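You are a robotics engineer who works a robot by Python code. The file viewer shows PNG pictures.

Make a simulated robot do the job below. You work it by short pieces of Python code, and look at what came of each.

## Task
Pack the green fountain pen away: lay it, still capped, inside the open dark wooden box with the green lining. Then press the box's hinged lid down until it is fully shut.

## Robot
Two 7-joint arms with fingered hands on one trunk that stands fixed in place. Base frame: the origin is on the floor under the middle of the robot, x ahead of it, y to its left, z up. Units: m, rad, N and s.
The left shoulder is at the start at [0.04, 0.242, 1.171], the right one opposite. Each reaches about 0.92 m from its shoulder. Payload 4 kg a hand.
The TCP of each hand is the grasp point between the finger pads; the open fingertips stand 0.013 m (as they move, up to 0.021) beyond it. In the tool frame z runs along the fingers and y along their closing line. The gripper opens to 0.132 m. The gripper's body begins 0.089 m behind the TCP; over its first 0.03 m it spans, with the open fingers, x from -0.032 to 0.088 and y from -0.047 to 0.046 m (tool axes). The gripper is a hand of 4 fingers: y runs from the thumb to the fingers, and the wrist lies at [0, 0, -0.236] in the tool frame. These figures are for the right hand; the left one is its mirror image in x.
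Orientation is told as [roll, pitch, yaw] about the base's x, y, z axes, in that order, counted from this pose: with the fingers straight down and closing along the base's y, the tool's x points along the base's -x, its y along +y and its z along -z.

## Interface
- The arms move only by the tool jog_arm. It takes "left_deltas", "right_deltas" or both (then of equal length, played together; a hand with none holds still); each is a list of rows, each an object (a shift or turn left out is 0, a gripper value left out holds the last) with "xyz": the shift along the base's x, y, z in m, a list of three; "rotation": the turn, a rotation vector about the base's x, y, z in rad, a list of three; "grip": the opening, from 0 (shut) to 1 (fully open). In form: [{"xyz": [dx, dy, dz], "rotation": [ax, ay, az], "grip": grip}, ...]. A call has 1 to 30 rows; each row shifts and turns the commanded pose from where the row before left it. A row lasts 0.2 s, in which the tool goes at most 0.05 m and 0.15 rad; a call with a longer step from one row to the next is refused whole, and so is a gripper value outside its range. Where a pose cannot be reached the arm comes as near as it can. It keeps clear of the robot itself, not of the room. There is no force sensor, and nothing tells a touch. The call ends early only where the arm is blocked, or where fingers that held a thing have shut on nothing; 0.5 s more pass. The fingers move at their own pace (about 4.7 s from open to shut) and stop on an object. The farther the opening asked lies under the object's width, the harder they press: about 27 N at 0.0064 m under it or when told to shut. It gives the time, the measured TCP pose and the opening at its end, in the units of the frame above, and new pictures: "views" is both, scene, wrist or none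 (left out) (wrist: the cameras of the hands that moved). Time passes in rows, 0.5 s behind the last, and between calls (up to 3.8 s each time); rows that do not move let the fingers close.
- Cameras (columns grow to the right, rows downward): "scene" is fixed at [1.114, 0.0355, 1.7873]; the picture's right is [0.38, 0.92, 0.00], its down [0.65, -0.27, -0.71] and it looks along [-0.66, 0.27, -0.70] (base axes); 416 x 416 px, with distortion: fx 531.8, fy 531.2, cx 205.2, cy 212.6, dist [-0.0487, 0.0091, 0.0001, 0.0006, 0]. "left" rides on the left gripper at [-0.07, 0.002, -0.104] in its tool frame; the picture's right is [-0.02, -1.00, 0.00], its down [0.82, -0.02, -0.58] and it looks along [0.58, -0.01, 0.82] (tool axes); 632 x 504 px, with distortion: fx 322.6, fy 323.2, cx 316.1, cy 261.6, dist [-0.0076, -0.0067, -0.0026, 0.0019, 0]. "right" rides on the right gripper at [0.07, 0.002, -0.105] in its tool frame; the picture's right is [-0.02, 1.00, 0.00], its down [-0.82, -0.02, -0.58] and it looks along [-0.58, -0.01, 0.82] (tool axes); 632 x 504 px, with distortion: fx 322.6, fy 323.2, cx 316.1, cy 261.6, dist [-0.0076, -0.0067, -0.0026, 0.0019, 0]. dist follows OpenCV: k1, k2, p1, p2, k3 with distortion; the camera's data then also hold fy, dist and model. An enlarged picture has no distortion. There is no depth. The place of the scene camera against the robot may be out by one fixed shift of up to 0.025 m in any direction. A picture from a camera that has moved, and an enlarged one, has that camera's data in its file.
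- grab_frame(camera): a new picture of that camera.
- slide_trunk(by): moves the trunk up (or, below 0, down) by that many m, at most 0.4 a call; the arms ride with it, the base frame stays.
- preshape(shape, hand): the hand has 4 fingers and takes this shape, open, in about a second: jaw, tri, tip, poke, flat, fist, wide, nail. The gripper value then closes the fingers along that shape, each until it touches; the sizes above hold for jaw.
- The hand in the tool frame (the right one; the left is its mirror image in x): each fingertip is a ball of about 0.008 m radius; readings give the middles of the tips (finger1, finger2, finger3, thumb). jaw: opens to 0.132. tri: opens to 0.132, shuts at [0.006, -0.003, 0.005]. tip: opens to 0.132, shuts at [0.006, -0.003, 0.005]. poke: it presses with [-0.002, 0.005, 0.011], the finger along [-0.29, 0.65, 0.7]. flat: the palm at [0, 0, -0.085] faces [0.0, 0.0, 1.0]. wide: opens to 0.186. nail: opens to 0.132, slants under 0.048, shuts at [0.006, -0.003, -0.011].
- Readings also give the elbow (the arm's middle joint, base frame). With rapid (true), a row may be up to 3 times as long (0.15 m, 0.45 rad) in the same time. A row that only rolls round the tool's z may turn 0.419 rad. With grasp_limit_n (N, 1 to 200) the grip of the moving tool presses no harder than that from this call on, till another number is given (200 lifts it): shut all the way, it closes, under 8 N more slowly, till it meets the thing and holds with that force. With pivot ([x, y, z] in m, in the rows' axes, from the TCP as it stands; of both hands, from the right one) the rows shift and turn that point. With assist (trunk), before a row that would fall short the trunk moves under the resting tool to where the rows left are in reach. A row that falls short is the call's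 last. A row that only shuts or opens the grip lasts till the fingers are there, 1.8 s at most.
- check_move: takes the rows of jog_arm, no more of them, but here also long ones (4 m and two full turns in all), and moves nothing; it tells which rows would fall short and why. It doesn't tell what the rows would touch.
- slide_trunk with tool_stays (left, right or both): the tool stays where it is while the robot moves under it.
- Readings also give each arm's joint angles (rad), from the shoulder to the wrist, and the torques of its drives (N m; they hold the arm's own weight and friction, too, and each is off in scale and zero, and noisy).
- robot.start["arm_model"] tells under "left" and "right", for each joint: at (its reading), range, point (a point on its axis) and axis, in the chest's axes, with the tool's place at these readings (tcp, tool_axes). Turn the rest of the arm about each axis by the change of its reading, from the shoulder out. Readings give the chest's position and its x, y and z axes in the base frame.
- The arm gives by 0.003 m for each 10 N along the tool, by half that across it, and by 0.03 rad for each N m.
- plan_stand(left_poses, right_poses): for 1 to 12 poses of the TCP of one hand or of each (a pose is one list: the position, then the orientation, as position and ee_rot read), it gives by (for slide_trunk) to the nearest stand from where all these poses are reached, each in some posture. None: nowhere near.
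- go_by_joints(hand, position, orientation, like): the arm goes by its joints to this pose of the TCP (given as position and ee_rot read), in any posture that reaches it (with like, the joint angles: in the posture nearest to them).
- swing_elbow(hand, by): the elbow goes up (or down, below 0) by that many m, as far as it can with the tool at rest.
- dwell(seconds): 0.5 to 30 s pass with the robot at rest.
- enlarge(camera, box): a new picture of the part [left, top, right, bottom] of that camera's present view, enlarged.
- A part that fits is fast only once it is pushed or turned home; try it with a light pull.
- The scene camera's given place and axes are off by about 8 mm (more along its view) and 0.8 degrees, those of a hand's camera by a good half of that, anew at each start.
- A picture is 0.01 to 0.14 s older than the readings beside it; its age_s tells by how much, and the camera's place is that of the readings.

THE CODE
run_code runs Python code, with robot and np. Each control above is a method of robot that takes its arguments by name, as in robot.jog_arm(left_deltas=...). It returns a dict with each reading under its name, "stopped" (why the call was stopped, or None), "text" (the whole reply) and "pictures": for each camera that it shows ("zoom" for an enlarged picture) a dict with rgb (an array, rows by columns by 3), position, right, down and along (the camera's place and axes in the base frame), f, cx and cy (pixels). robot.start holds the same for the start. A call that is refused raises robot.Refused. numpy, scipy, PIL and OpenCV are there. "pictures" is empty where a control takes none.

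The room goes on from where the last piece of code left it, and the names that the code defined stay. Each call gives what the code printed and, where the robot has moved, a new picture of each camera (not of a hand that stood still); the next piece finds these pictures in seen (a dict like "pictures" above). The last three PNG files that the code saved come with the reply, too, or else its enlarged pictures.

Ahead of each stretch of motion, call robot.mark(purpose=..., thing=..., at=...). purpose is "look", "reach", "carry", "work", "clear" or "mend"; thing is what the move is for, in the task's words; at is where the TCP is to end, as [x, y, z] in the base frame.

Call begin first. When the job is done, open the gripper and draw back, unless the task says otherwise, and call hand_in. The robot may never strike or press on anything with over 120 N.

Request:
begin()

```text
The code runs in /workdir/runs/start0.
time: 0.0
left_position: [0.3055, 0.4444, 1.0415]
left_ee_rot: [0.001, 0.003, -0.002]
left_gripper_width: 0.1318
left_shape: jaw
left_fingertips: [[-0.0186, 0.0741, 0.0053], [0.0179, 0.0738, 0.0053], [0.018, -0.0737, 0.0054], [-0.0183, -0.0736, 0.0055]]
left_joint angles: [-0.237, 1.424, 0.77, 2.244, 1.751, -2.011, 2.206]
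left_joint torques: [8.01, 18.74, 8.8, -1.01, 0.05, 0.05, 0.01]
left_elbow: [0.0515, 0.5929, 1.1337]
right_position: [0.5431, 0.0147, 1.0719]
right_ee_rot: [0.001, 0.0, 0.0]
right_gripper_width: 0.132
right_shape: jaw
right_fingertips: [[0.0185, 0.0737, 0.0056], [-0.0184, 0.0739, 0.005], [-0.0181, -0.074, 0.0047], [0.0183, -0.0743, 0.0051]]
right_joint angles: [1.623, 0.084, -1.101, 1.283, 1.403, -2.011, -0.415]
right_joint torques: [23.49, -0.73, 5.71, 2.65, 0.06, -0.06, 0.13]
right_elbow: [0.3952, -0.2471, 1.1771]
trunk travel left (down, up): [-0.398, 0.357]
chest position: [0.0208, 0.0007, 1.1706]
chest axes: [[0.9971, 0.0, -0.0767], [0.0, 1.0, -0.0001], [0.0767, 0.0001, 0.9971]]
at 0 s; pictures: scene, right, left
```

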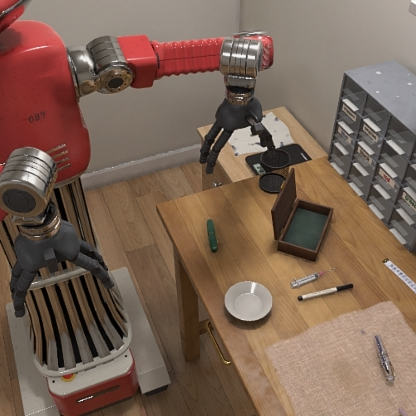

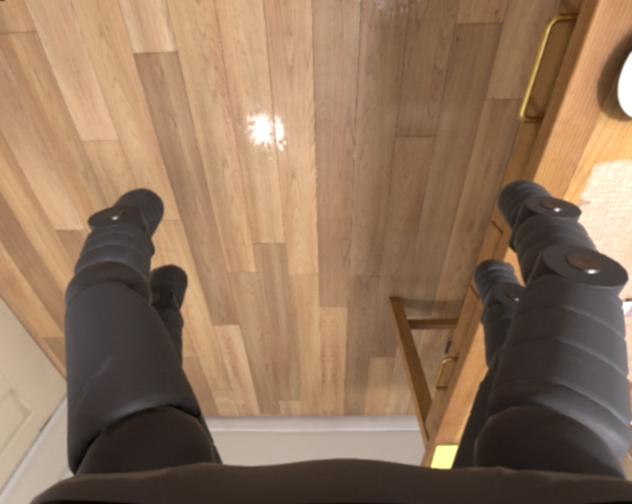

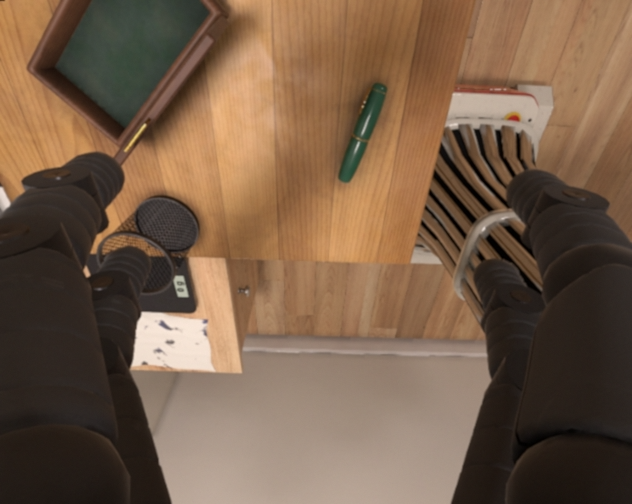

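```python
from PIL import Image
import cv2
st=robot.start
print(st.keys())
for k,p in st['pictures'].items():
    print(k,{a:b for a,b in p.items() if a!='rgb'})
print(st['arm_model'])
z1=robot.enlarge(camera='scene',box=[250,150,354,274])
z2=robot.enlarge(camera='scene',box=[170,190,260,280])
z3=robot.enlarge(camera='left',box=[10,0,250,190])
for z in (z1,z2,z3):
    print({a:b for a,b in z['pictures']['zoom'].items() if a!='rgb'}, z['pictures']['zoom']['rgb'].shape)
```

```text
dict_keys(['stopped', 'text', 'time', 'left_position', 'left_ee_rot', 'left_gripper_width', 'left_shape', 'left_fingertips', 'left_joint angles', 'left_joint torques', 'left_elbow', 'right_position', 'right_ee_rot', 'right_gripper_width', 'right_shape', 'right_fingertips', 'right_joint angles', 'right_joint torques', 'right_elbow', 'trunk travel left (down, up)', 'chest position', 'chest axes', 'pictures', 'arm_model'])
scene {'position': array([1.114 , 0.0355, 1.7873]), 'right': array([0.3839, 0.9234, 0.    ]), 'down': array([ 0.6495, -0.27  , -0.7108]), 'along': array([-0.6564,  0.2729, -0.7034]), 'f': 531.8, 'cx': 205.2, 'cy': 212.6, 'fy': 531.2, 'dist': array([-0.0487,  0.0091,  0.0001,  0.0006,  0.    ]), 'model': 'radial', 'age_s': 0.07}
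right {'position': array([0.4739, 0.0156, 1.1782]), 'right': array([ 2.390e-02,  9.997e-01, -4.000e-04]), 'down': array([ 0.8164, -0.0193,  0.5772]), 'along': array([ 0.5771, -0.0142, -0.8165]), 'f': 322.6, 'cx': 316.1, 'cy': 261.6, 'fy': 323.2, 'dist': array([-0.0076, -0.0067, -0.0026,  0.0019,  0.    ]), 'model': 'radial', 'age_s': 0.045}
left {'position': array([0.3764, 0.4478, 1.1447]), 'right': array([ 0.0258, -0.9997,  0.0016]), 'down': array([-0.8147, -0.0201,  0.5796]), 'along': array([-0.5793, -0.0163, -0.8149]), 'f': 322.6, 'cx': 316.1, 'cy': 261.6, 'fy': 323.2, 'dist': array([-0.0076, -0.0067, -0.0026,  0.0019,  0.    ]), 'model': 'radial', 'age_s': 0.023}
{'left': {'at': [-0.23754, 1.42401, 0.77021, 2.24449, 1.75126, -2.01044, 2.20662], 'range': [[-1.15192, 2.96706], [-0.40143, 2.56563], [-2.56563, 2.56563], [0.03491, 2.51327], [-2.86234, 2.86234], [-2.00713, 2.00713], [-3.00197, 3.00197]], 'point': [[0.019, 0.1703, 0.0015], [0.019, 0.2423, 0.0015], [0.0153, 0.3473, -0.0136], [0.0334, 0.5953, -0.0333], [0.1214, 0.5649, 0.0231], [0.2752, 0.4456, 0.1297], [0.2795, 0.4455, 0.0749]], 'axis': [[0.0, -1.0, -0.0001], [0.9721, 0.0, -0.2345], [0.0343, -0.9893, 0.142], [0.5103, -0.1049, -0.8536], [-0.693, 0.5377, -0.4803], [-0.5926, -0.8042, -0.0453], [-0.0766, 0.0003, 0.9971]], 'slides': [False, False, False, False, False, False, False], 'tcp': [0.2933, 0.4455, -0.1059], 'tool_axes': [[-0.9971, 0.0006, -0.0766], [0.0007, 1.0, -0.0002], [0.0766, -0.0003, -0.9971]]}, 'right': {'at': [1.62316, 0.08447, -1.10113, 1.28282, 1.40377, -2.01062, -0.41591], 'range': [[-1.15192, 2.96706], [-0.40143, 2.56563], [-2.56563, 2.56563], [0.03491, 2.51327], [-2.86234, 2.86234], [-2.00713, 2.00713], [-3.00197, 3.00197]], 'point': [[0.019, -0.1705, 0.0014], [0.019, -0.2425, 0.0014], [0.1245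, -0.2514, 0.007], [0.3724, -0.2449, 0.0342], [0.436, -0.1687, 0.079], [0.5096, 0.0151, 0.1794], [0.5138, 0.0151, 0.1246]], 'axis': [[0.0, -1.0, -0.0001], [0.0531, 0.0001, -0.9986], [0.995, -0.0844, 0.0529], [-0.0854, -0.4511, 0.8884], [0.3316, 0.8279, 0.4523], [0.9123, -0.4036, 0.07], [0.0764, -0.0002, -0.9971]], 'slides': [False, False, False, False, False, False, False], 'tcp': [0.5277, 0.015, -0.0563], 'tool_axes': [[-0.9971, -0.0005, -0.0764], [-0.0005, 1.0, -0.0002], [0.0764, -0.0002, -0.9971]]}}
{'position': array([1.114 , 0.0355, 1.7873]), 'right': array([0.3839, 0.9234, 0.    ]), 'down': array([ 0.6495, -0.27  , -0.7108]), 'along': array([-0.6564,  0.2729, -0.7034]), 'f': 1774.8, 'cx': -116.1, 'cy': 210.0, 'age_s': 0.07} (416, 416, 3)
{'position': array([1.114 , 0.0355, 1.7873]), 'right': array([0.3839, 0.9234, 0.    ]), 'down': array([ 0.6495, -0.27  , -0.7108]), 'along': array([-0.6564,  0.2729, -0.7034]), 'f': 2454.5, 'cx': 162.7, 'cy': 104.2, 'age_s': 0.07} (416, 416, 3)
{'position': array([0.3764, 0.4478, 1.1447]), 'right': array([ 0.0258, -0.9997,  0.0016]), 'down': array([-0.8147, -0.0201,  0.5796]), 'along': array([-0.5793, -0.0163, -0.8149]), 'f': 813.8, 'cx': 798.8, 'cy': 676.2, 'age_s': 0.023} (504, 632, 3)
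at 0 s; pictures: 002_zoom.png, 003_zoom.png, 004_zoom.png
```

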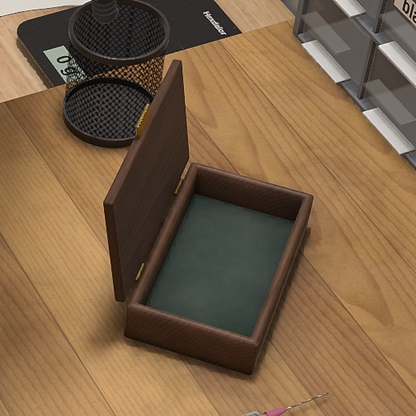

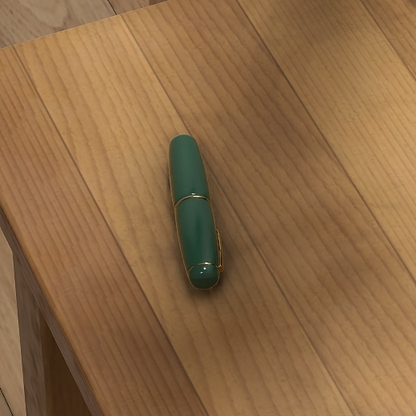

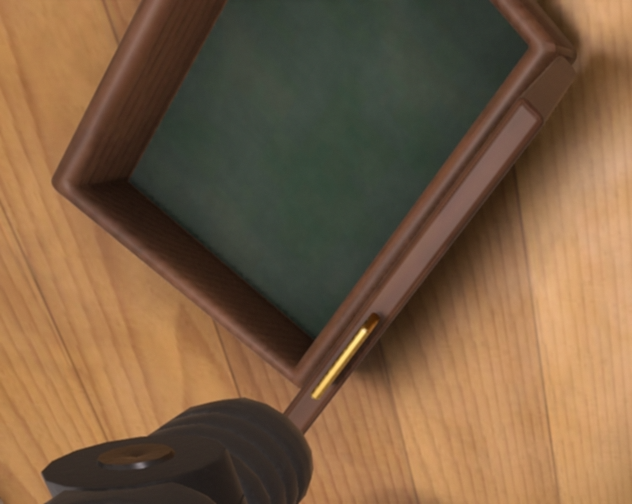

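```python
def ray(p,u,v):
    f=p['f']; fy=p.get('fy',f)
    if 'dist' in p:
        K=np.array([[f,0,p['cx']],[0,fy,p['cy']],[0,0,1]])
        x,y=cv2.undistortPoints(np.array([[[u,v]]],float),K,np.array(p['dist'],float))[0,0]
    else:
        x=(u-p['cx'])/f; y=(v-p['cy'])/fy
    d=x*np.array(p['right'])+y*np.array(p['down'])+np.array(p['along'])
    return np.array(p['position'],float), d/np.linalg.norm(d)
def tri(*rs):
    A=np.zeros((3,3));b=np.zeros(3)
    for o,d in rs:
        M=np.eye(3)-np.outer(d,d);A+=M;b+=M@o
    x=np.linalg.solve(A,b)
    return x,[float(np.linalg.norm(np.cross(x-o,d))) for o,d in rs]
def onz(p,u,v,z):
    o,d=ray(p,u,v); return o+d*(z-o[2])/d[2]
def proj(p,X):
    X=np.array(X,float)-np.array(p['position'])
    c=np.array([X@p['right'],X@p['down'],X@p['along']])
    f=p['f']; fy=p.get('fy',f)
    if 'dist' in p:
        K=np.array([[f,0,p['cx']],[0,fy,p['cy']],[0,0,1]])
        return cv2.projectPoints(c.reshape(1,3),np.zeros(3),np.zeros(3),K,np.array(p['dist'],float))[0].ravel()
    return np.array([p['cx']+f*c[0]/c[2],p['cy']+fy*c[1]/c[2]])
np.set_printoptions(precision=4,suppress=True)
S_box=z1['pictures']['zoom'];S_pen=z2['pictures']['zoom'];L_box=z3['pictures']['zoom']
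L_pen=robot.enlarge(camera='left',box=[290,70,440,190])['pictures']['zoom']
S0=st['pictures']['scene'];L0=st['pictures']['left'];R0=st['pictures']['right']
def save(p,name,s=2):
    im=Image.fromarray(np.array(p['rgb']).astype(np.uint8)); im=im.resize((im.width*s,im.height*s),Image.LANCZOS); im.save(name)
save(S_box,'a.png',2);save(L_pen,'b.png',1);save(S0,'c.png',3)
```

```text
at 0 s; pictures: a.png, b.png, c.png
```

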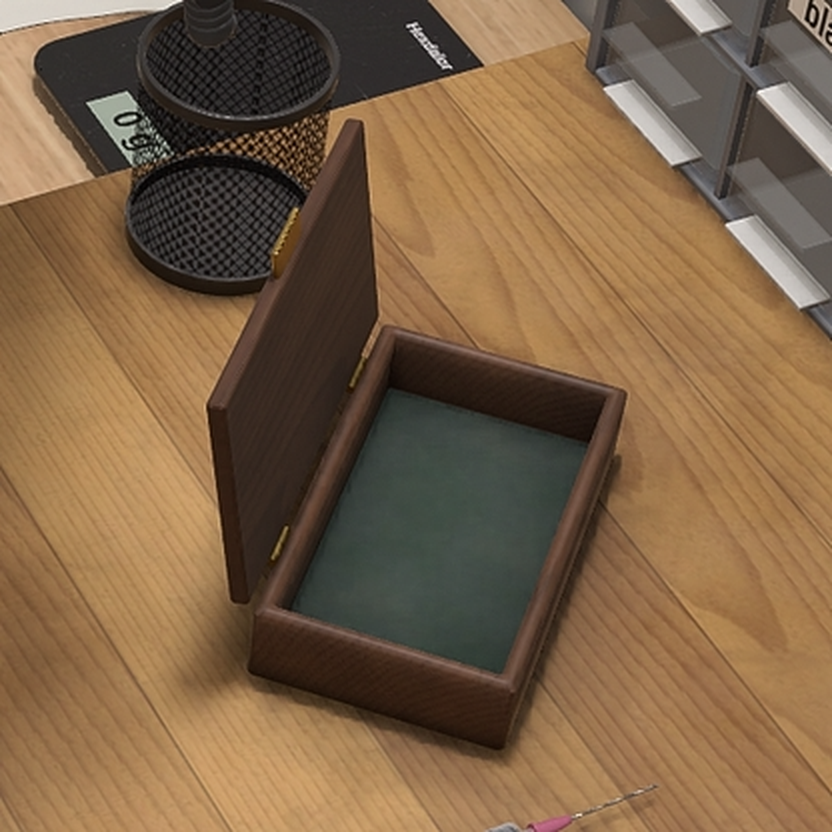

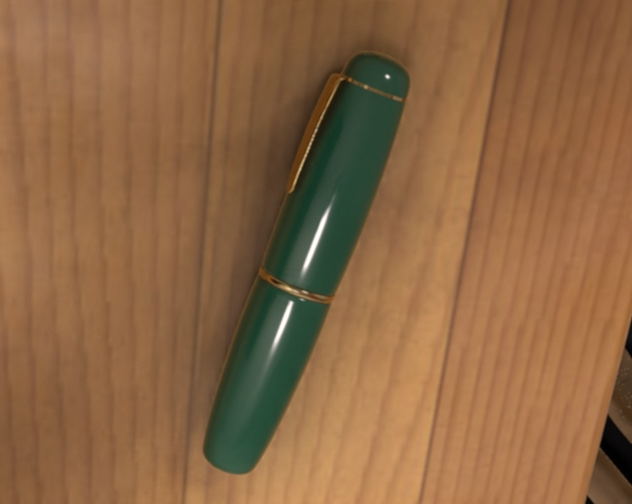

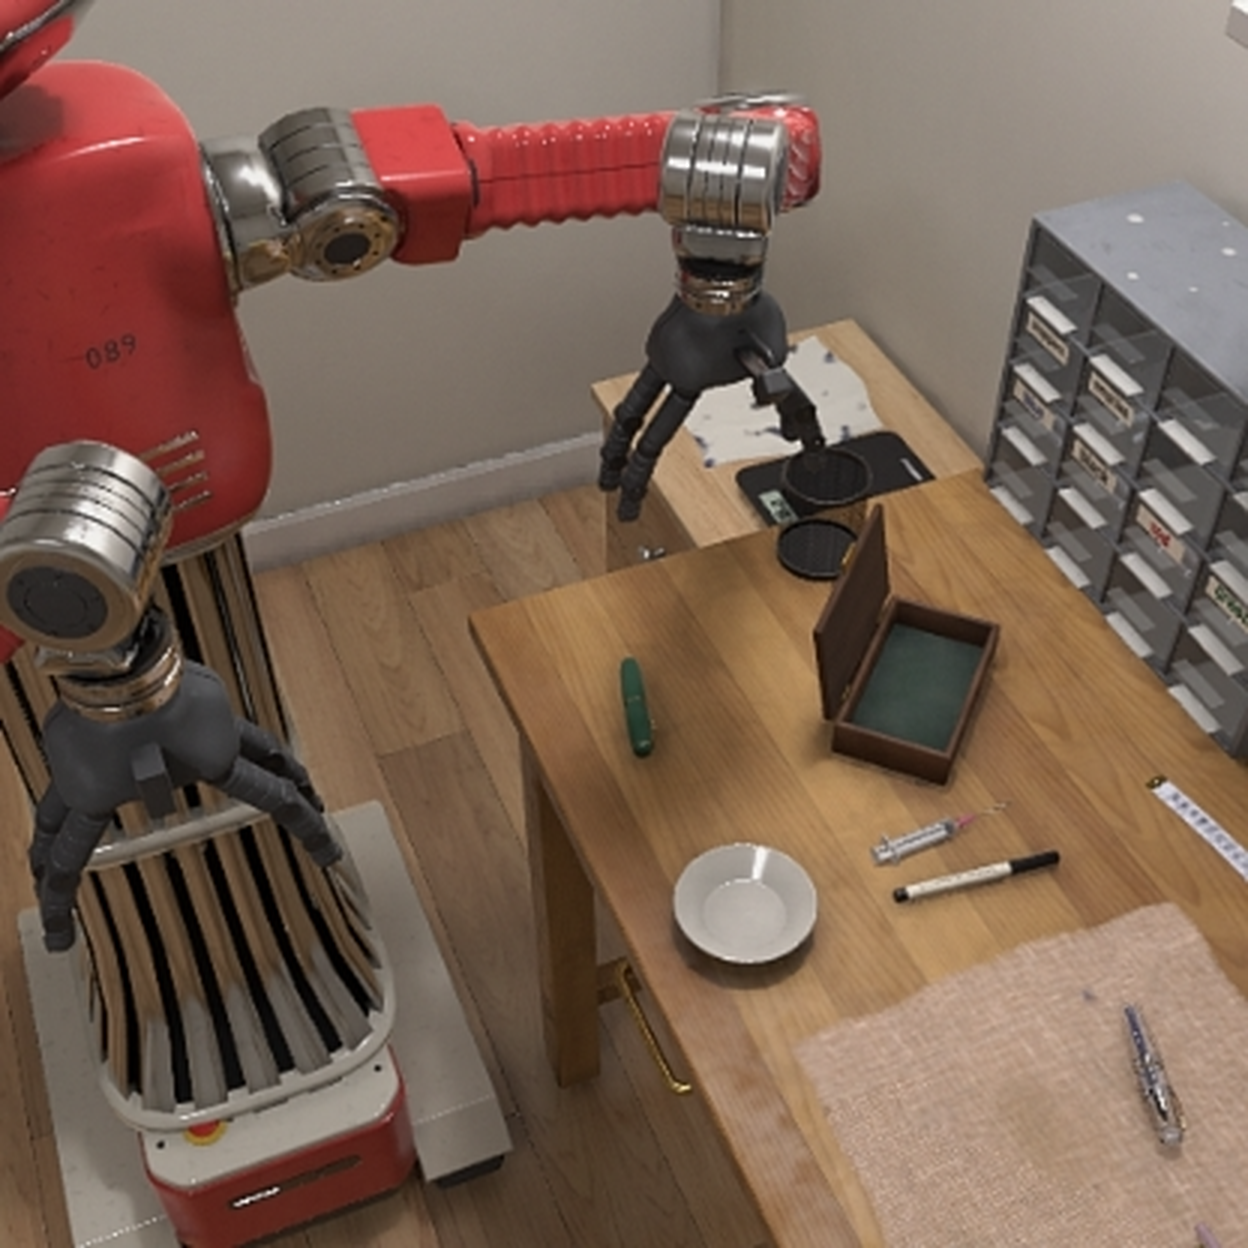

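```python
def h(u,v,s=2): return ((u+0.5)/s-0.5,(v+0.5)/s-0.5)
pts={
'capend':(ray(S_pen,204,281),ray(L_pen,381,55)),
'barrelend':(ray(S_pen,181,140),ray(L_pen,227,466)),
'ring':(ray(S_pen,191,196),ray(L_pen,297,291)),
'box_fl':(ray(S_box,*h(624,392)),ray(L_box,57,183)),
'box_hl':(ray(S_box,*h(386,327)),ray(L_box,298,383)),
'box_hr':(ray(S_box,*h(255,610)),ray(L_box,572,48)),
'floor_fl':(ray(S_box,*h(590,443)),ray(L_box,130,179)),
'lid_top_r':(ray(S_box,*h(217,405)),ray(L_box,531,109)),
'latch_a':(ray(S_box,*h(275,255)),ray(L_box,376,318)),
'latch_b':(ray(S_box,*h(296,209)),ray(L_box,314,397)),
'desk':(ray(S0,*h(470,612,3)),ray(L0,411,263)),
}
for k,r in pts.items(): print(k,*tri(*r))
# finger tips for scene calibration
from scipy.spatial.transform import Rotation as Rot
R0m=np.diag([-1.,1,-1])
def Rtool(rpy): return Rot.from_euler('xyz',rpy).as_matrix()@R0m
for hd in ('left','right'):
    for t in st[hd+'_fingertips']:
        X=np.array(st[hd+'_position'])+Rtool(st[hd+'_ee_rot'])@np.array(t)
        print(hd,X,proj(S0,X)*3+1,proj(st['pictures'][hd],X))
```

```text
capend [0.3378 0.3853 0.8128] [0.003474938191241377, 0.0034749381912413243]
barrelend [0.2463 0.4117 0.8207] [0.0047560100582518805, 0.004756010058251868]
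ring [0.2902 0.3991 0.8246] [0.00467535884610896, 0.004675358846108955]
box_fl [0.3465 0.699  0.8388] [0.010701102919839434, 0.010701102919839198]
box_hl [0.2908 0.627  0.8554] [0.007002283137571983, 0.007002283137571778]
box_hr [0.3886 0.5197 0.8436] [0.005862287456023136, 0.005862287456023157]
floor_fl [0.3471 0.6878 0.818 ] [0.009660421124064157, 0.009660421124064318]
lid_top_r [0.3739 0.5058 0.939 ] [0.002938442483157929, 0.002938442483157783]
latch_a [0.337  0.5421 0.9619] [0.006355478916178297, 0.006355478916178212]
latch_b [0.3191 0.5608 0.9613] [0.006170537369938158, 0.0061705373699377656]
desk [0.1228 0.3115 0.8007] [0.008468782581424316, 0.008468782581424328]
left [0.3242 0.5185 1.0362] [809.7159 490.9036] [119.2849 201.6254]
left [0.2877 0.5182 1.0363] [787.0314 462.429 ] [147.3921 279.9581]
left [0.2873 0.3707 1.0361] [605.9135 510.7193] [486.2426 286.8318]
left [0.3236 0.3708 1.0359] [625.2409 541.2188] [518.1672 211.5777]
right [0.5246 0.0884 1.0664] [305.9447 840.5635] [515.9804 194.9034]
right [0.5615 0.0886 1.067 ] [323.1917 888.3561] [488.8051 274.9515]
right [ 0.5612 -0.0593  1.0671] [ 54.6358 973.0982] [151.9482 280.8512]
right [ 0.5248 -0.0596  1.0667] [ 44.0508 921.5255] [121.1226 204.8004]
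at 0 s; pictures: none, as the robot has not moved
```

```python
S_lh=robot.enlarge(camera='scene',box=[190,100,290,200])['pictures']['zoom']
S_rh=robot.enlarge(camera='scene',box=[0,220,120,340])['pictures']['zoom']
def overlay(p,Xs,name,s=2,rad=None,lines=None):
    im=cv2.resize(np.array(p['rgb']).astype(np.uint8),None,fx=s,fy=s,interpolation=cv2.INTER_CUBIC)
    im=(255*(im/255.)**0.7).astype(np.uint8)
    for X in Xs:
        uv=(proj(p,X)+0.5)*s-0.5
        r=3 if rad is None else p['f']*s*rad/((np.array(X)-p['position'])@p['along'])
        cv2.circle(im,(int(round(uv[0])),int(round(uv[1]))),int(round(r)),(255,0,0),1)
    for a,b in (lines or []):
        ua=(proj(p,a)+0.5)*s-0.5;ub=(proj(p,b)+0.5)*s-0.5
        cv2.line(im,tuple(int(round(x)) for x in ua),tuple(int(round(x)) for x in ub),(0,255,255),1)
    Image.fromarray(im).save(name)
def tips(r,hd): return [np.array(r[hd+'_position'])+Rtool(r[hd+'_ee_rot'])@np.array(t) for t in r[hd+'_fingertips']]
overlay(S_lh,tips(st,'left'),'a.png',2,0.008)
overlay(S_rh,tips(st,'right'),'b.png',2,0.008)
overlay(L0,tips(st,'left'),'c.png',2,0.008)
```

```text
at 0 s; pictures: a.png, b.png, c.png
```

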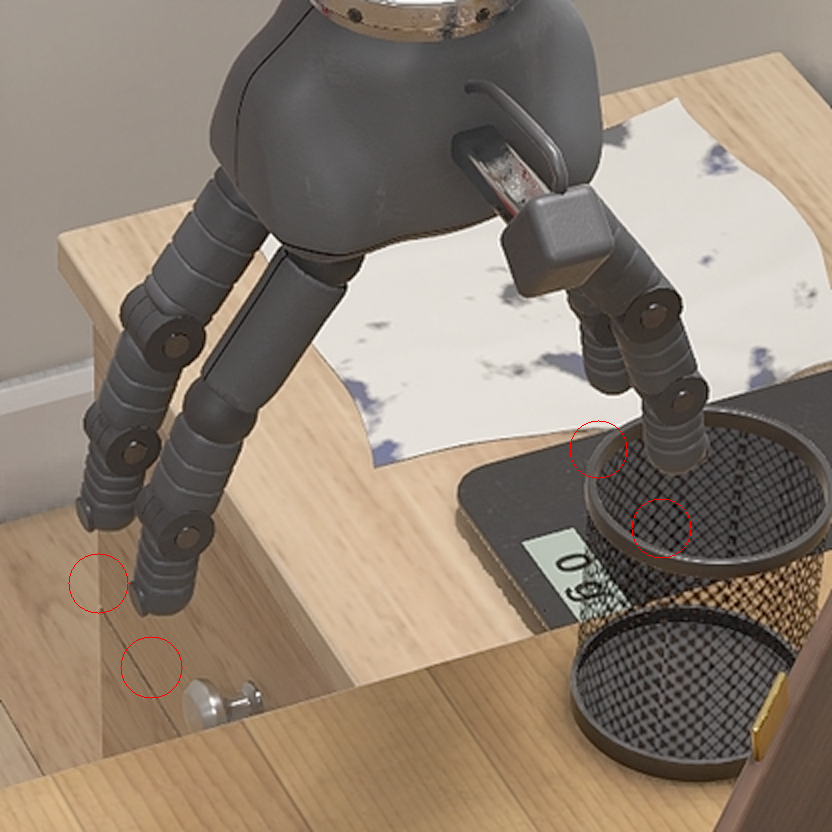

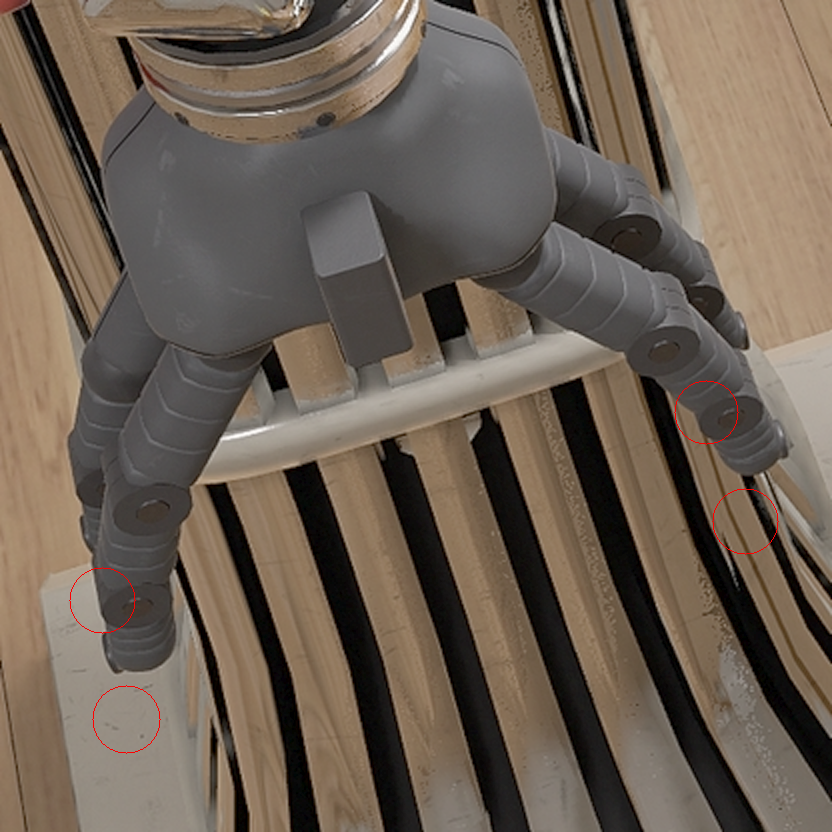

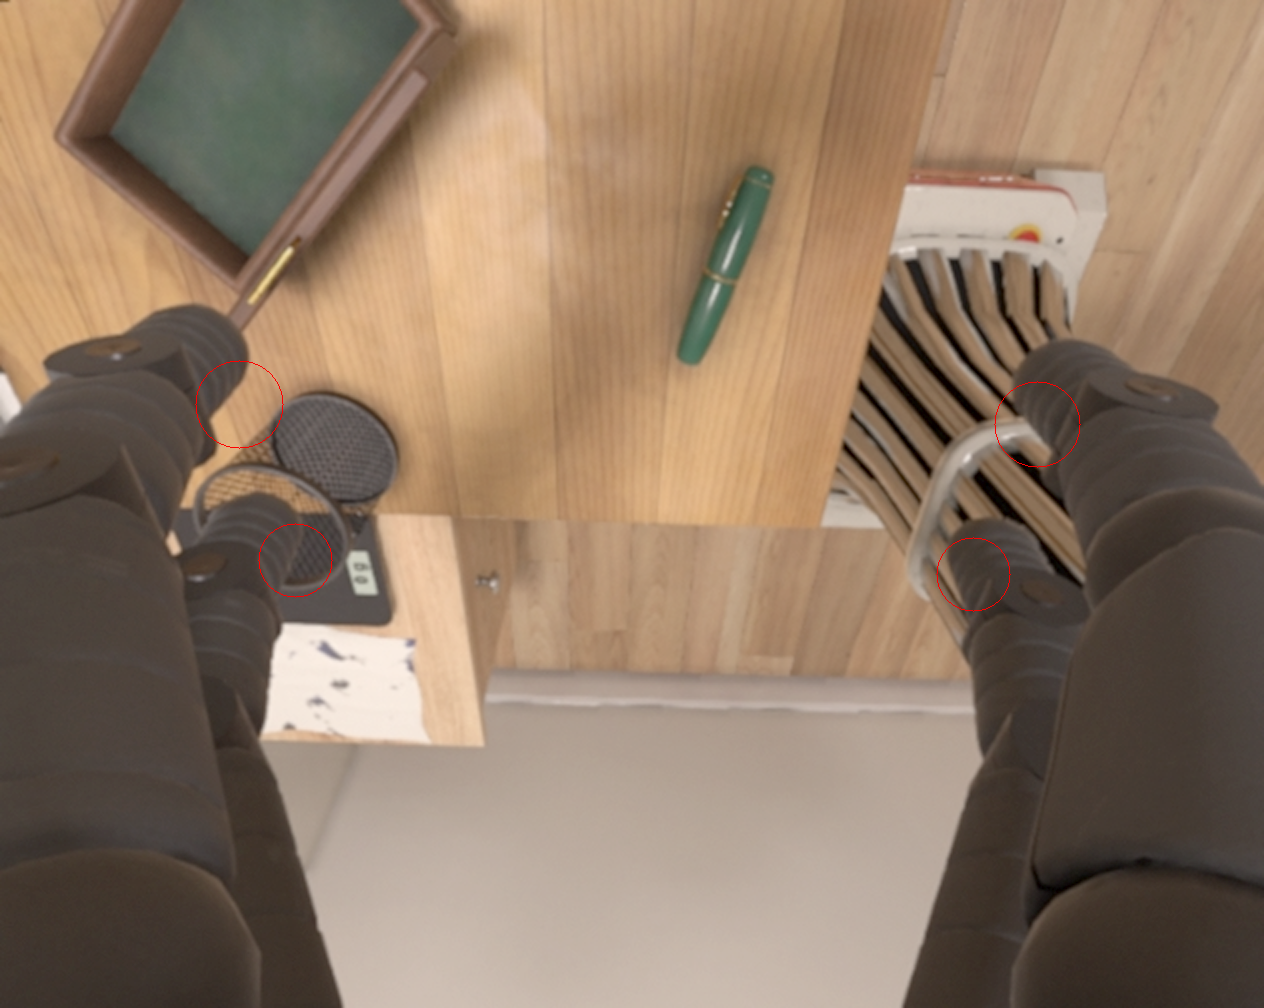

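```python
L_f1=robot.enlarge(camera='left',box=[20,140,220,300])['pictures']['zoom']
L_f2=robot.enlarge(camera='left',box=[420,155,620,315])['pictures']['zoom']
overlay(L_f1,[],'a.png',2);overlay(L_f2,[],'b.png',2)
S_pen2=robot.enlarge(camera='scene',box=[150,190,230,270])['pictures']['zoom']
overlay(S_pen2,[],'c.png',2)
```

```text
at 0 s; pictures: a.png, b.png, c.png
```

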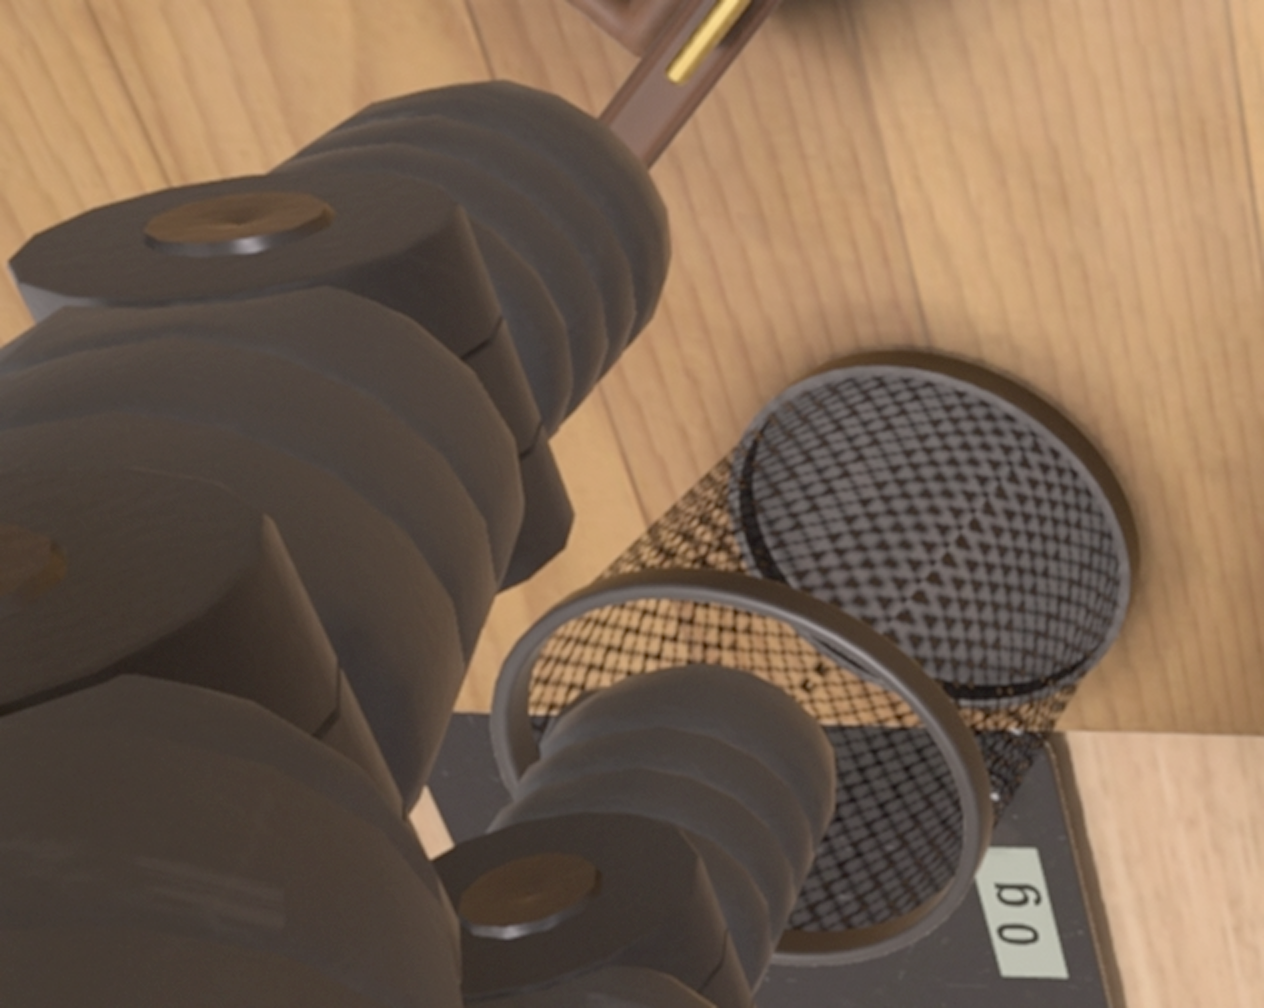

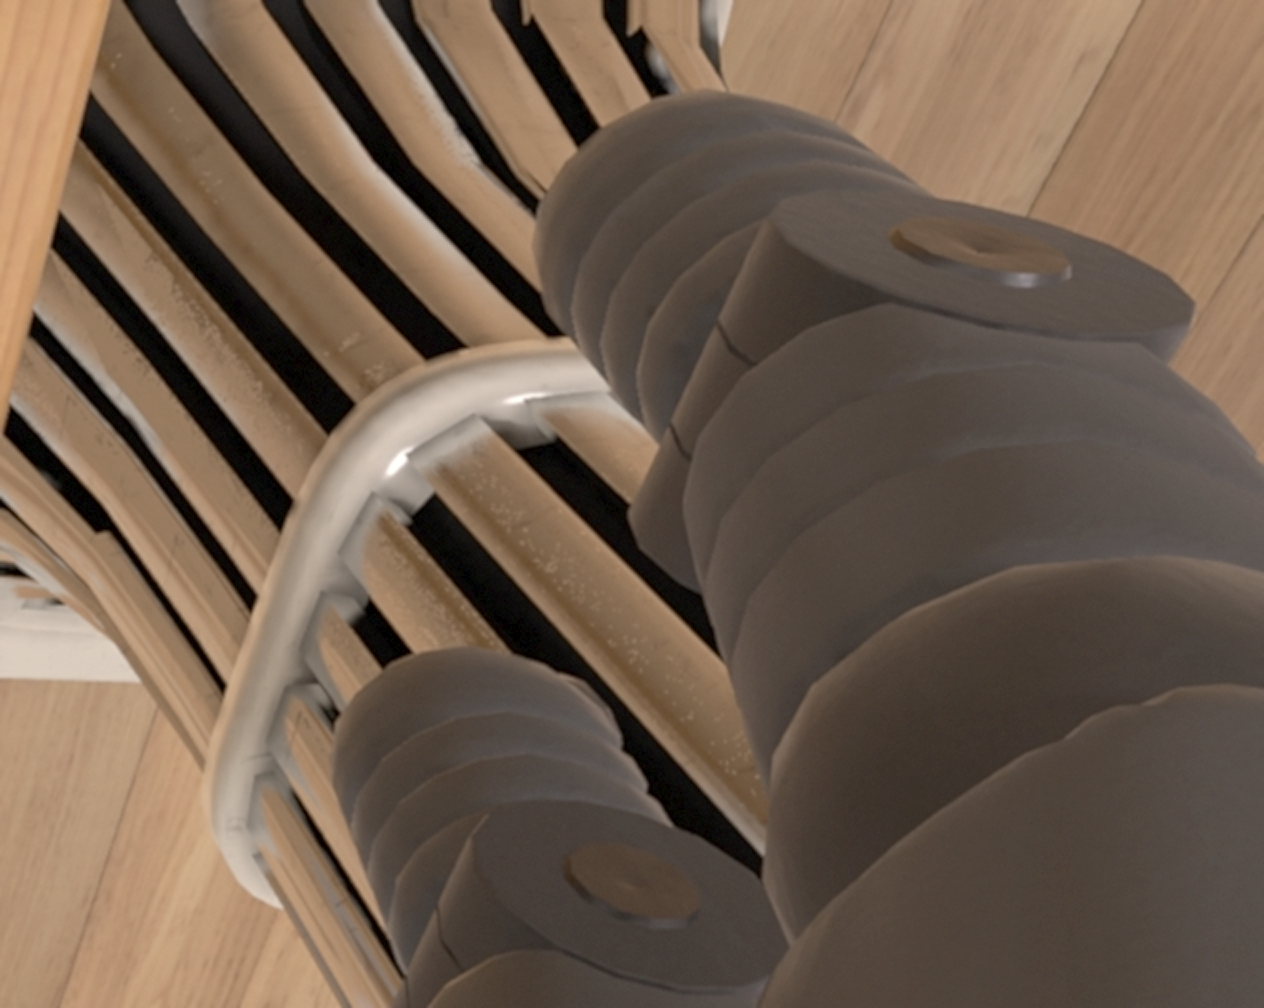

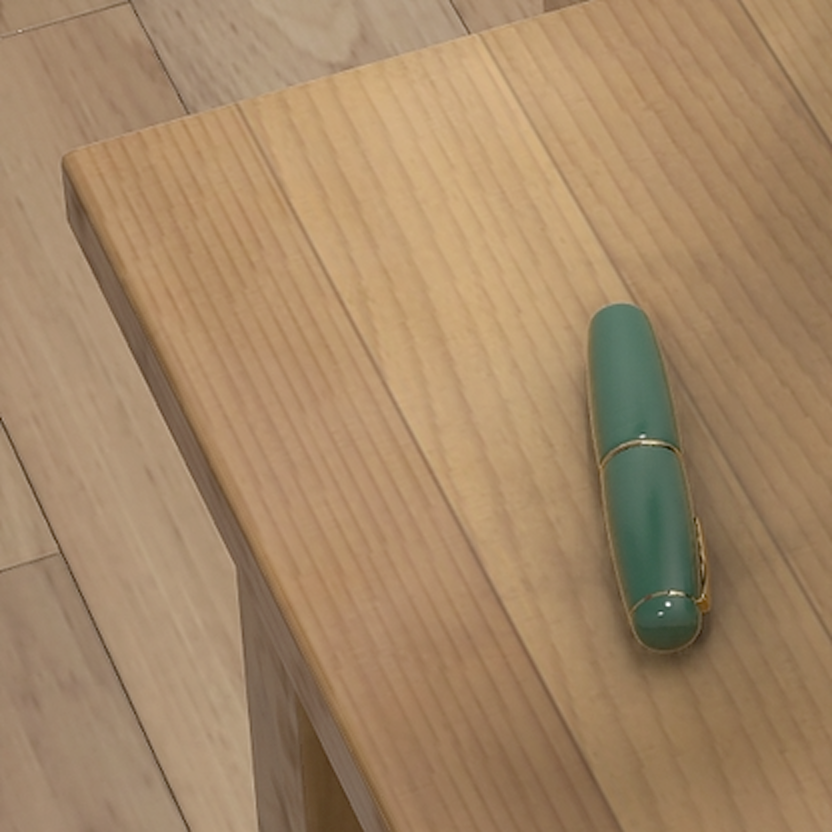

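```python
from scipy.optimize import least_squares
def corr(p,c):
    # c: rotvec(3), shift(3) in camera axes
    B=np.array([p['right'],p['down'],p['along']],float).T
    B2=B@Rot.from_rotvec(c[:3]).as_matrix()
    q=dict(p);q['right'],q['down'],q['along']=B2.T
    q['position']=np.array(p['position'])+B@c[3:6]
    return q
tl=tips(st,'left');tr=tips(st,'right')
known=[('L',L_f1,h(508,228),tl[0],0.0008),('L',L_f1,h(706,782),tl[1],0.0008),('L',L_f2,h(463,766),tl[2],0.0008),('L',L_f2,h(700,236),tl[3],0.0008),
('S',S_lh,h(676,444),tl[0],0.0012),('S',S_lh,h(611,366),tl[1],0.0012),('S',S_lh,h(109,503),tl[2],0.0012),('S',S_lh,h(165,586),tl[3],0.0012),
('S',S_rh,h(752,443),tr[1],0.0015),('S',S_rh,h(142,639),tr[2],0.0015)]
obs={
'capend':[('S',S_pen2,h(668,637),0.002),('L',L_pen,(381,55),0.001)],
'barrelend':[('S',S_pen2,h(616,318),0.002),('L',L_pen,(227,462),0.001)],
'ring':[('S',S_pen2,h(640,442),0.001),('L',L_pen,(299,291),0.001)],
'clip':[('S',S_pen2,h(704,603),0.001),('L',L_pen,(335,77),0.001)],
'box_fl':[('S',S_box,h(624,392),0.001),('L',L_box,(57,183),0.001)],
'box_hl':[('S',S_box,h(386,327),0.001),('L',L_box,(298,383),0.001)],
'box_hr':[('S',S_box,h(255,610),0.001),('L',L_box,(574,50),0.001)],
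'box_hr_in':[('S',S_box,h(277,606),0.001),('L',L_box,(532,45),0.001)],
'floor_fl':[('S',S_box,h(592,443),0.003),('L',L_box,(130,179),0.001)],
'lid_top_r':[('S',S_box,h(217,405),0.001),('L',L_box,(531,109),0.001)],
'latch_a':[('S',S_box,h(275,255),0.001),('L',L_box,(374,321),0.001)],
'latch_b':[('S',S_box,h(296,209),0.001),('L',L_box,(314,397),0.001)],
'desk':[('S',S_pen2,h(64,156),0.0015),('L',L0,(410.5,263),0.002)],
'cupbase':[('S',S_lh,h(690,683),0.003),('L',L_f1,h(930,533),0.003)],
'cuptop':[('S',S_lh,h(712,487),0.003),('L',L_f1,h(738,775),0.003)],
'side':[('S',S_lh,h(59,236),0.003),('L',L0,h(484,745),0.003)],
'knob':[('S',S_lh,h(205,708),0.004),('L',L0,h(494,581),0.004)],
}
def perp(p,uv,X):
    o,d=ray(p,*uv);e=X-o;e=e-d*(e@d)
    a=np.cross(d,p['down']);a/=np.linalg.norm(a);b=np.cross(d,a)
    return np.array([e@a,e@b])
def BA(verbose=True):
    names=list(obs)
    x0=np.concatenate([np.zeros(12)]+[tri(*[ray(p,*uv) for _,p,uv,_ in obs[n]])[0] for n in names])
    def res(x):
        C={'S':x[:6],'L':x[6:12]}
        r=[x[:3]/0.012,x[3:6]/0.016,x[6:9]/0.007,x[9:12]/0.006]
        for c,p,uv,X,s in known: r.append(perp(corr(p,C[c]),uv,X)/s)
        for i,n in enumerate(names):
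            for c,p,uv,s in obs[n]: r.append(perp(corr(p,C[c]),uv,x[12+3*i:15+3*i])/s)
        return np.concatenate(r)
    sol=least_squares(res,x0);x=sol.x
    sd=np.sqrt(np.diag(np.linalg.inv(sol.jac.T@sol.jac)))
    P={n:x[12+3*i:15+3*i] for i,n in enumerate(names)}
    C={'S':x[:6],'L':x[6:12]}
    if verbose:
        print('cost',sol.cost,'S',x[:6],'L',x[6:12])
        print([np.round(perp(corr(p,C[c]),uv,X)*1000,1) for c,p,uv,X,s in known])
        for i,n in enumerate(names): print(n,P[n],sd[12+3*i:15+3*i],[round(float(np.linalg.norm(perp(corr(p,C[c]),uv,P[n])))*1000,1) for c,p,uv,s in obs[n]])
    return C,P
C,P=BA()
```

```text
cost 16.230960526536613 S [-0.0008 -0.0079  0.0089  0.0047  0.0201  0.0036] L [ 0.0028  0.002  -0.0117  0.0011  0.0062  0.0093]
[array([-0.2, -0.3]), array([-0.5,  0.2]), array([-0.2,  0.4]), array([ 0.2, -0.3]), array([-0. ,  0.4]), array([-0.5,  0.2]), array([-0.5,  0.2]), array([0. , 0.4]), array([-1.2, -0.1]), array([ 0.7, -0.6])]
capend [0.3269 0.3812 0.7709] [0.0019 0.0015 0.0036] [1.3, 0.3]
barrelend [0.2254 0.4098 0.7736] [0.0026 0.0016 0.0045] [0.6, 0.1]
ring [0.2741 0.3958 0.7816] [0.002  0.0014 0.0027] [0.6, 0.6]
clip [0.322  0.3919 0.7737] [0.0018 0.0014 0.0025] [0.5, 0.5]
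box_fl [0.3316 0.7172 0.7953] [0.0022 0.0025 0.0035] [0.1, 0.1]
box_hl [0.2633 0.6502 0.7967] [0.0027 0.0026 0.004 ] [0.8, 0.8]
box_hr [0.378  0.5259 0.7977] [0.0017 0.0014 0.0026] [2.7, 2.7]
box_hr_in [0.3781 0.538  0.7954] [0.0017 0.0015 0.0027] [0.3, 0.3]
floor_fl [0.3316 0.707  0.7712] [0.0023 0.0042 0.0059] [0.2, 0.0]
lid_top_r [0.3618 0.5135 0.8946] [0.0014 0.0012 0.0023] [0.2, 0.2]
latch_a [0.3138 0.56   0.9085] [0.0018 0.0017 0.0029] [0.9, 0.9]
latch_b [0.2922 0.582  0.9064] [0.0022 0.0021 0.0032] [0.5, 0.5]
desk [0.1026 0.3029 0.7633] [0.0041 0.0022 0.0048] [0.3, 0.5]
cupbase [0.1591 0.6327 0.777 ] [0.0107 0.008  0.014 ] [0.3, 0.3]
cuptop [0.1568 0.6348 0.86  ] [0.0155 0.0116 0.0171] [0.4, 0.4]
side [-0.4184  0.6297  0.5821] [0.0394 0.0128 0.0302] [0.1, 0.1]
knob [-0.2275  0.621   0.4519] [0.031  0.0121 0.0333] [1.0, 1.0]
at 0 s; pictures: none, as the robot has not moved
```

```python
cur={'p':np.array(st['left_position']),'R':Rot.from_euler('xyz',[0,0,0])}
def ease(t): return t*t*(3-2*t)
def seg(p0,R0_,p1,R1,n,grip=None):
    rv=(R1*R0_.inv()).as_rotvec();rows=[]
    for i in range(n):
        d=ease((i+1)/n)-ease(i/n)
        r={'xyz':((np.array(p1)-p0)*d).tolist(),'rotation':(rv*d).tolist()}
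        if grip is not None:r['grip']=float(grip)
        rows.append(r)
    return rows
Rz=lambda a:Rot.from_euler('z',a)
way=[(cur['p'],cur['R']),(np.array([0.277,0.395,0.86]),Rz(-0.274)),(np.array([0.277,0.395,0.78]),Rz(-0.274)),(np.array([0.277,0.42,0.95]),Rz(-0.4)),(np.array([0.36,0.625,0.95]),Rz(-0.82)),(np.array([0.36,0.625,0.785]),Rz(-0.82)),(np.array([0.36,0.625,0.95]),Rz(-0.82)),(np.array([0.28,0.55,0.95]),Rz(-0.82)),(np.array([0.28,0.55,0.88]),Rz(-0.82)),(np.array([0.38,0.645,0.82]),Rz(-0.82))]
rows=[]
for a,b in zip(way,way[1:]): rows+=seg(*a,*b,1)
print(robot.check_move(left_deltas=rows)['text'])
```

```text
every row is in reach
left fingertips at the last pose, as now bent (base frame): [[0.446, 0.683, 0.816], [0.421, 0.71, 0.816], [0.313, 0.609, 0.816], [0.338, 0.583, 0.816]]
at 0 s; pictures: scene
```

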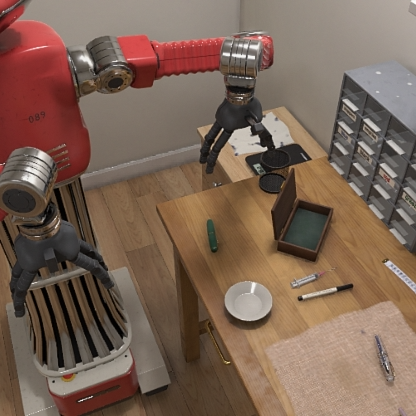

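```python
def go(p,R,n,grip=None,**kw):
    rows=seg(cur['p'],cur['R'],np.array(p,float),R,n,grip)
    r=robot.jog_arm(left_deltas=rows,**kw)
    cur['p']=np.array(p,float);cur['R']=R
    show(r);return r
def show(r):
    for k in ('stopped','time','left_position','left_ee_rot','left_gripper_width','left_fingertips','left_joint angles','left_joint torques','left_elbow','chest position'): print(k,r.get(k))
robot.mark(purpose='reach',thing='green fountain pen',at=[0.277,0.395,0.85])
r1=go([0.277,0.395,0.85],Rz(-0.274),14,grip=0.33)
```

```text
stopped None
time 3.9
left_position [0.2778, 0.3959, 0.8507]
left_ee_rot [-0.003, 0.001, -0.276]
left_gripper_width 0.0431
left_fingertips [[-0.0179, 0.0304, 0.0059], [0.0183, 0.0308, 0.0045], [0.0176, -0.0293, 0.0047], [-0.0179, -0.0301, 0.0056]]
left_joint angles [-0.532, 1.253, 0.438, 2.436, 1.258, -1.644, 1.99]
left_joint torques [5.16, 13.68, 8.49, 3.05, 0.08, 0.01, -0.03]
left_elbow [0.006, 0.5832, 1.0754]
chest position [0.0207, -0.0002, 1.1705]
at 4 s; pictures: scene, left
```

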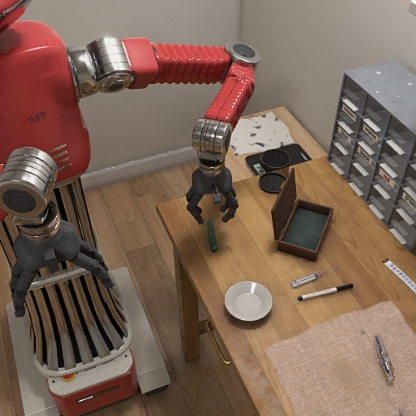

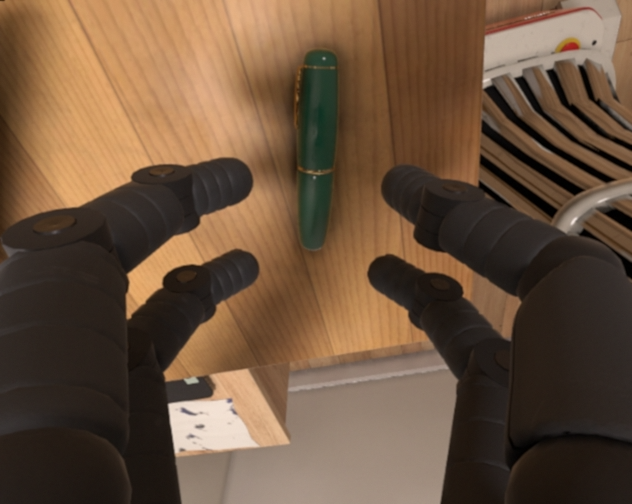

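```python
L1=seen['left']
L1p=robot.enlarge(camera='left',box=[160,40,480,300])['pictures']['zoom']
S1h=robot.enlarge(camera='scene',box=[160,160,260,260])['pictures']['zoom']
overlay(corr(L1p,C['L']),tips(r1,'left'),'a.png',2,0.008,lines=[(P['capend'],P['barrelend'])])
overlay(corr(S1h,C['S']),tips(r1,'left'),'b.png',2,0.008)
overlay(corr(L1,C['L']),[P[k] for k in ('ring','clip','side','capend','barrelend')],'c.png',2)
```

```text
at 4 s; pictures: a.png, b.png, c.png
```

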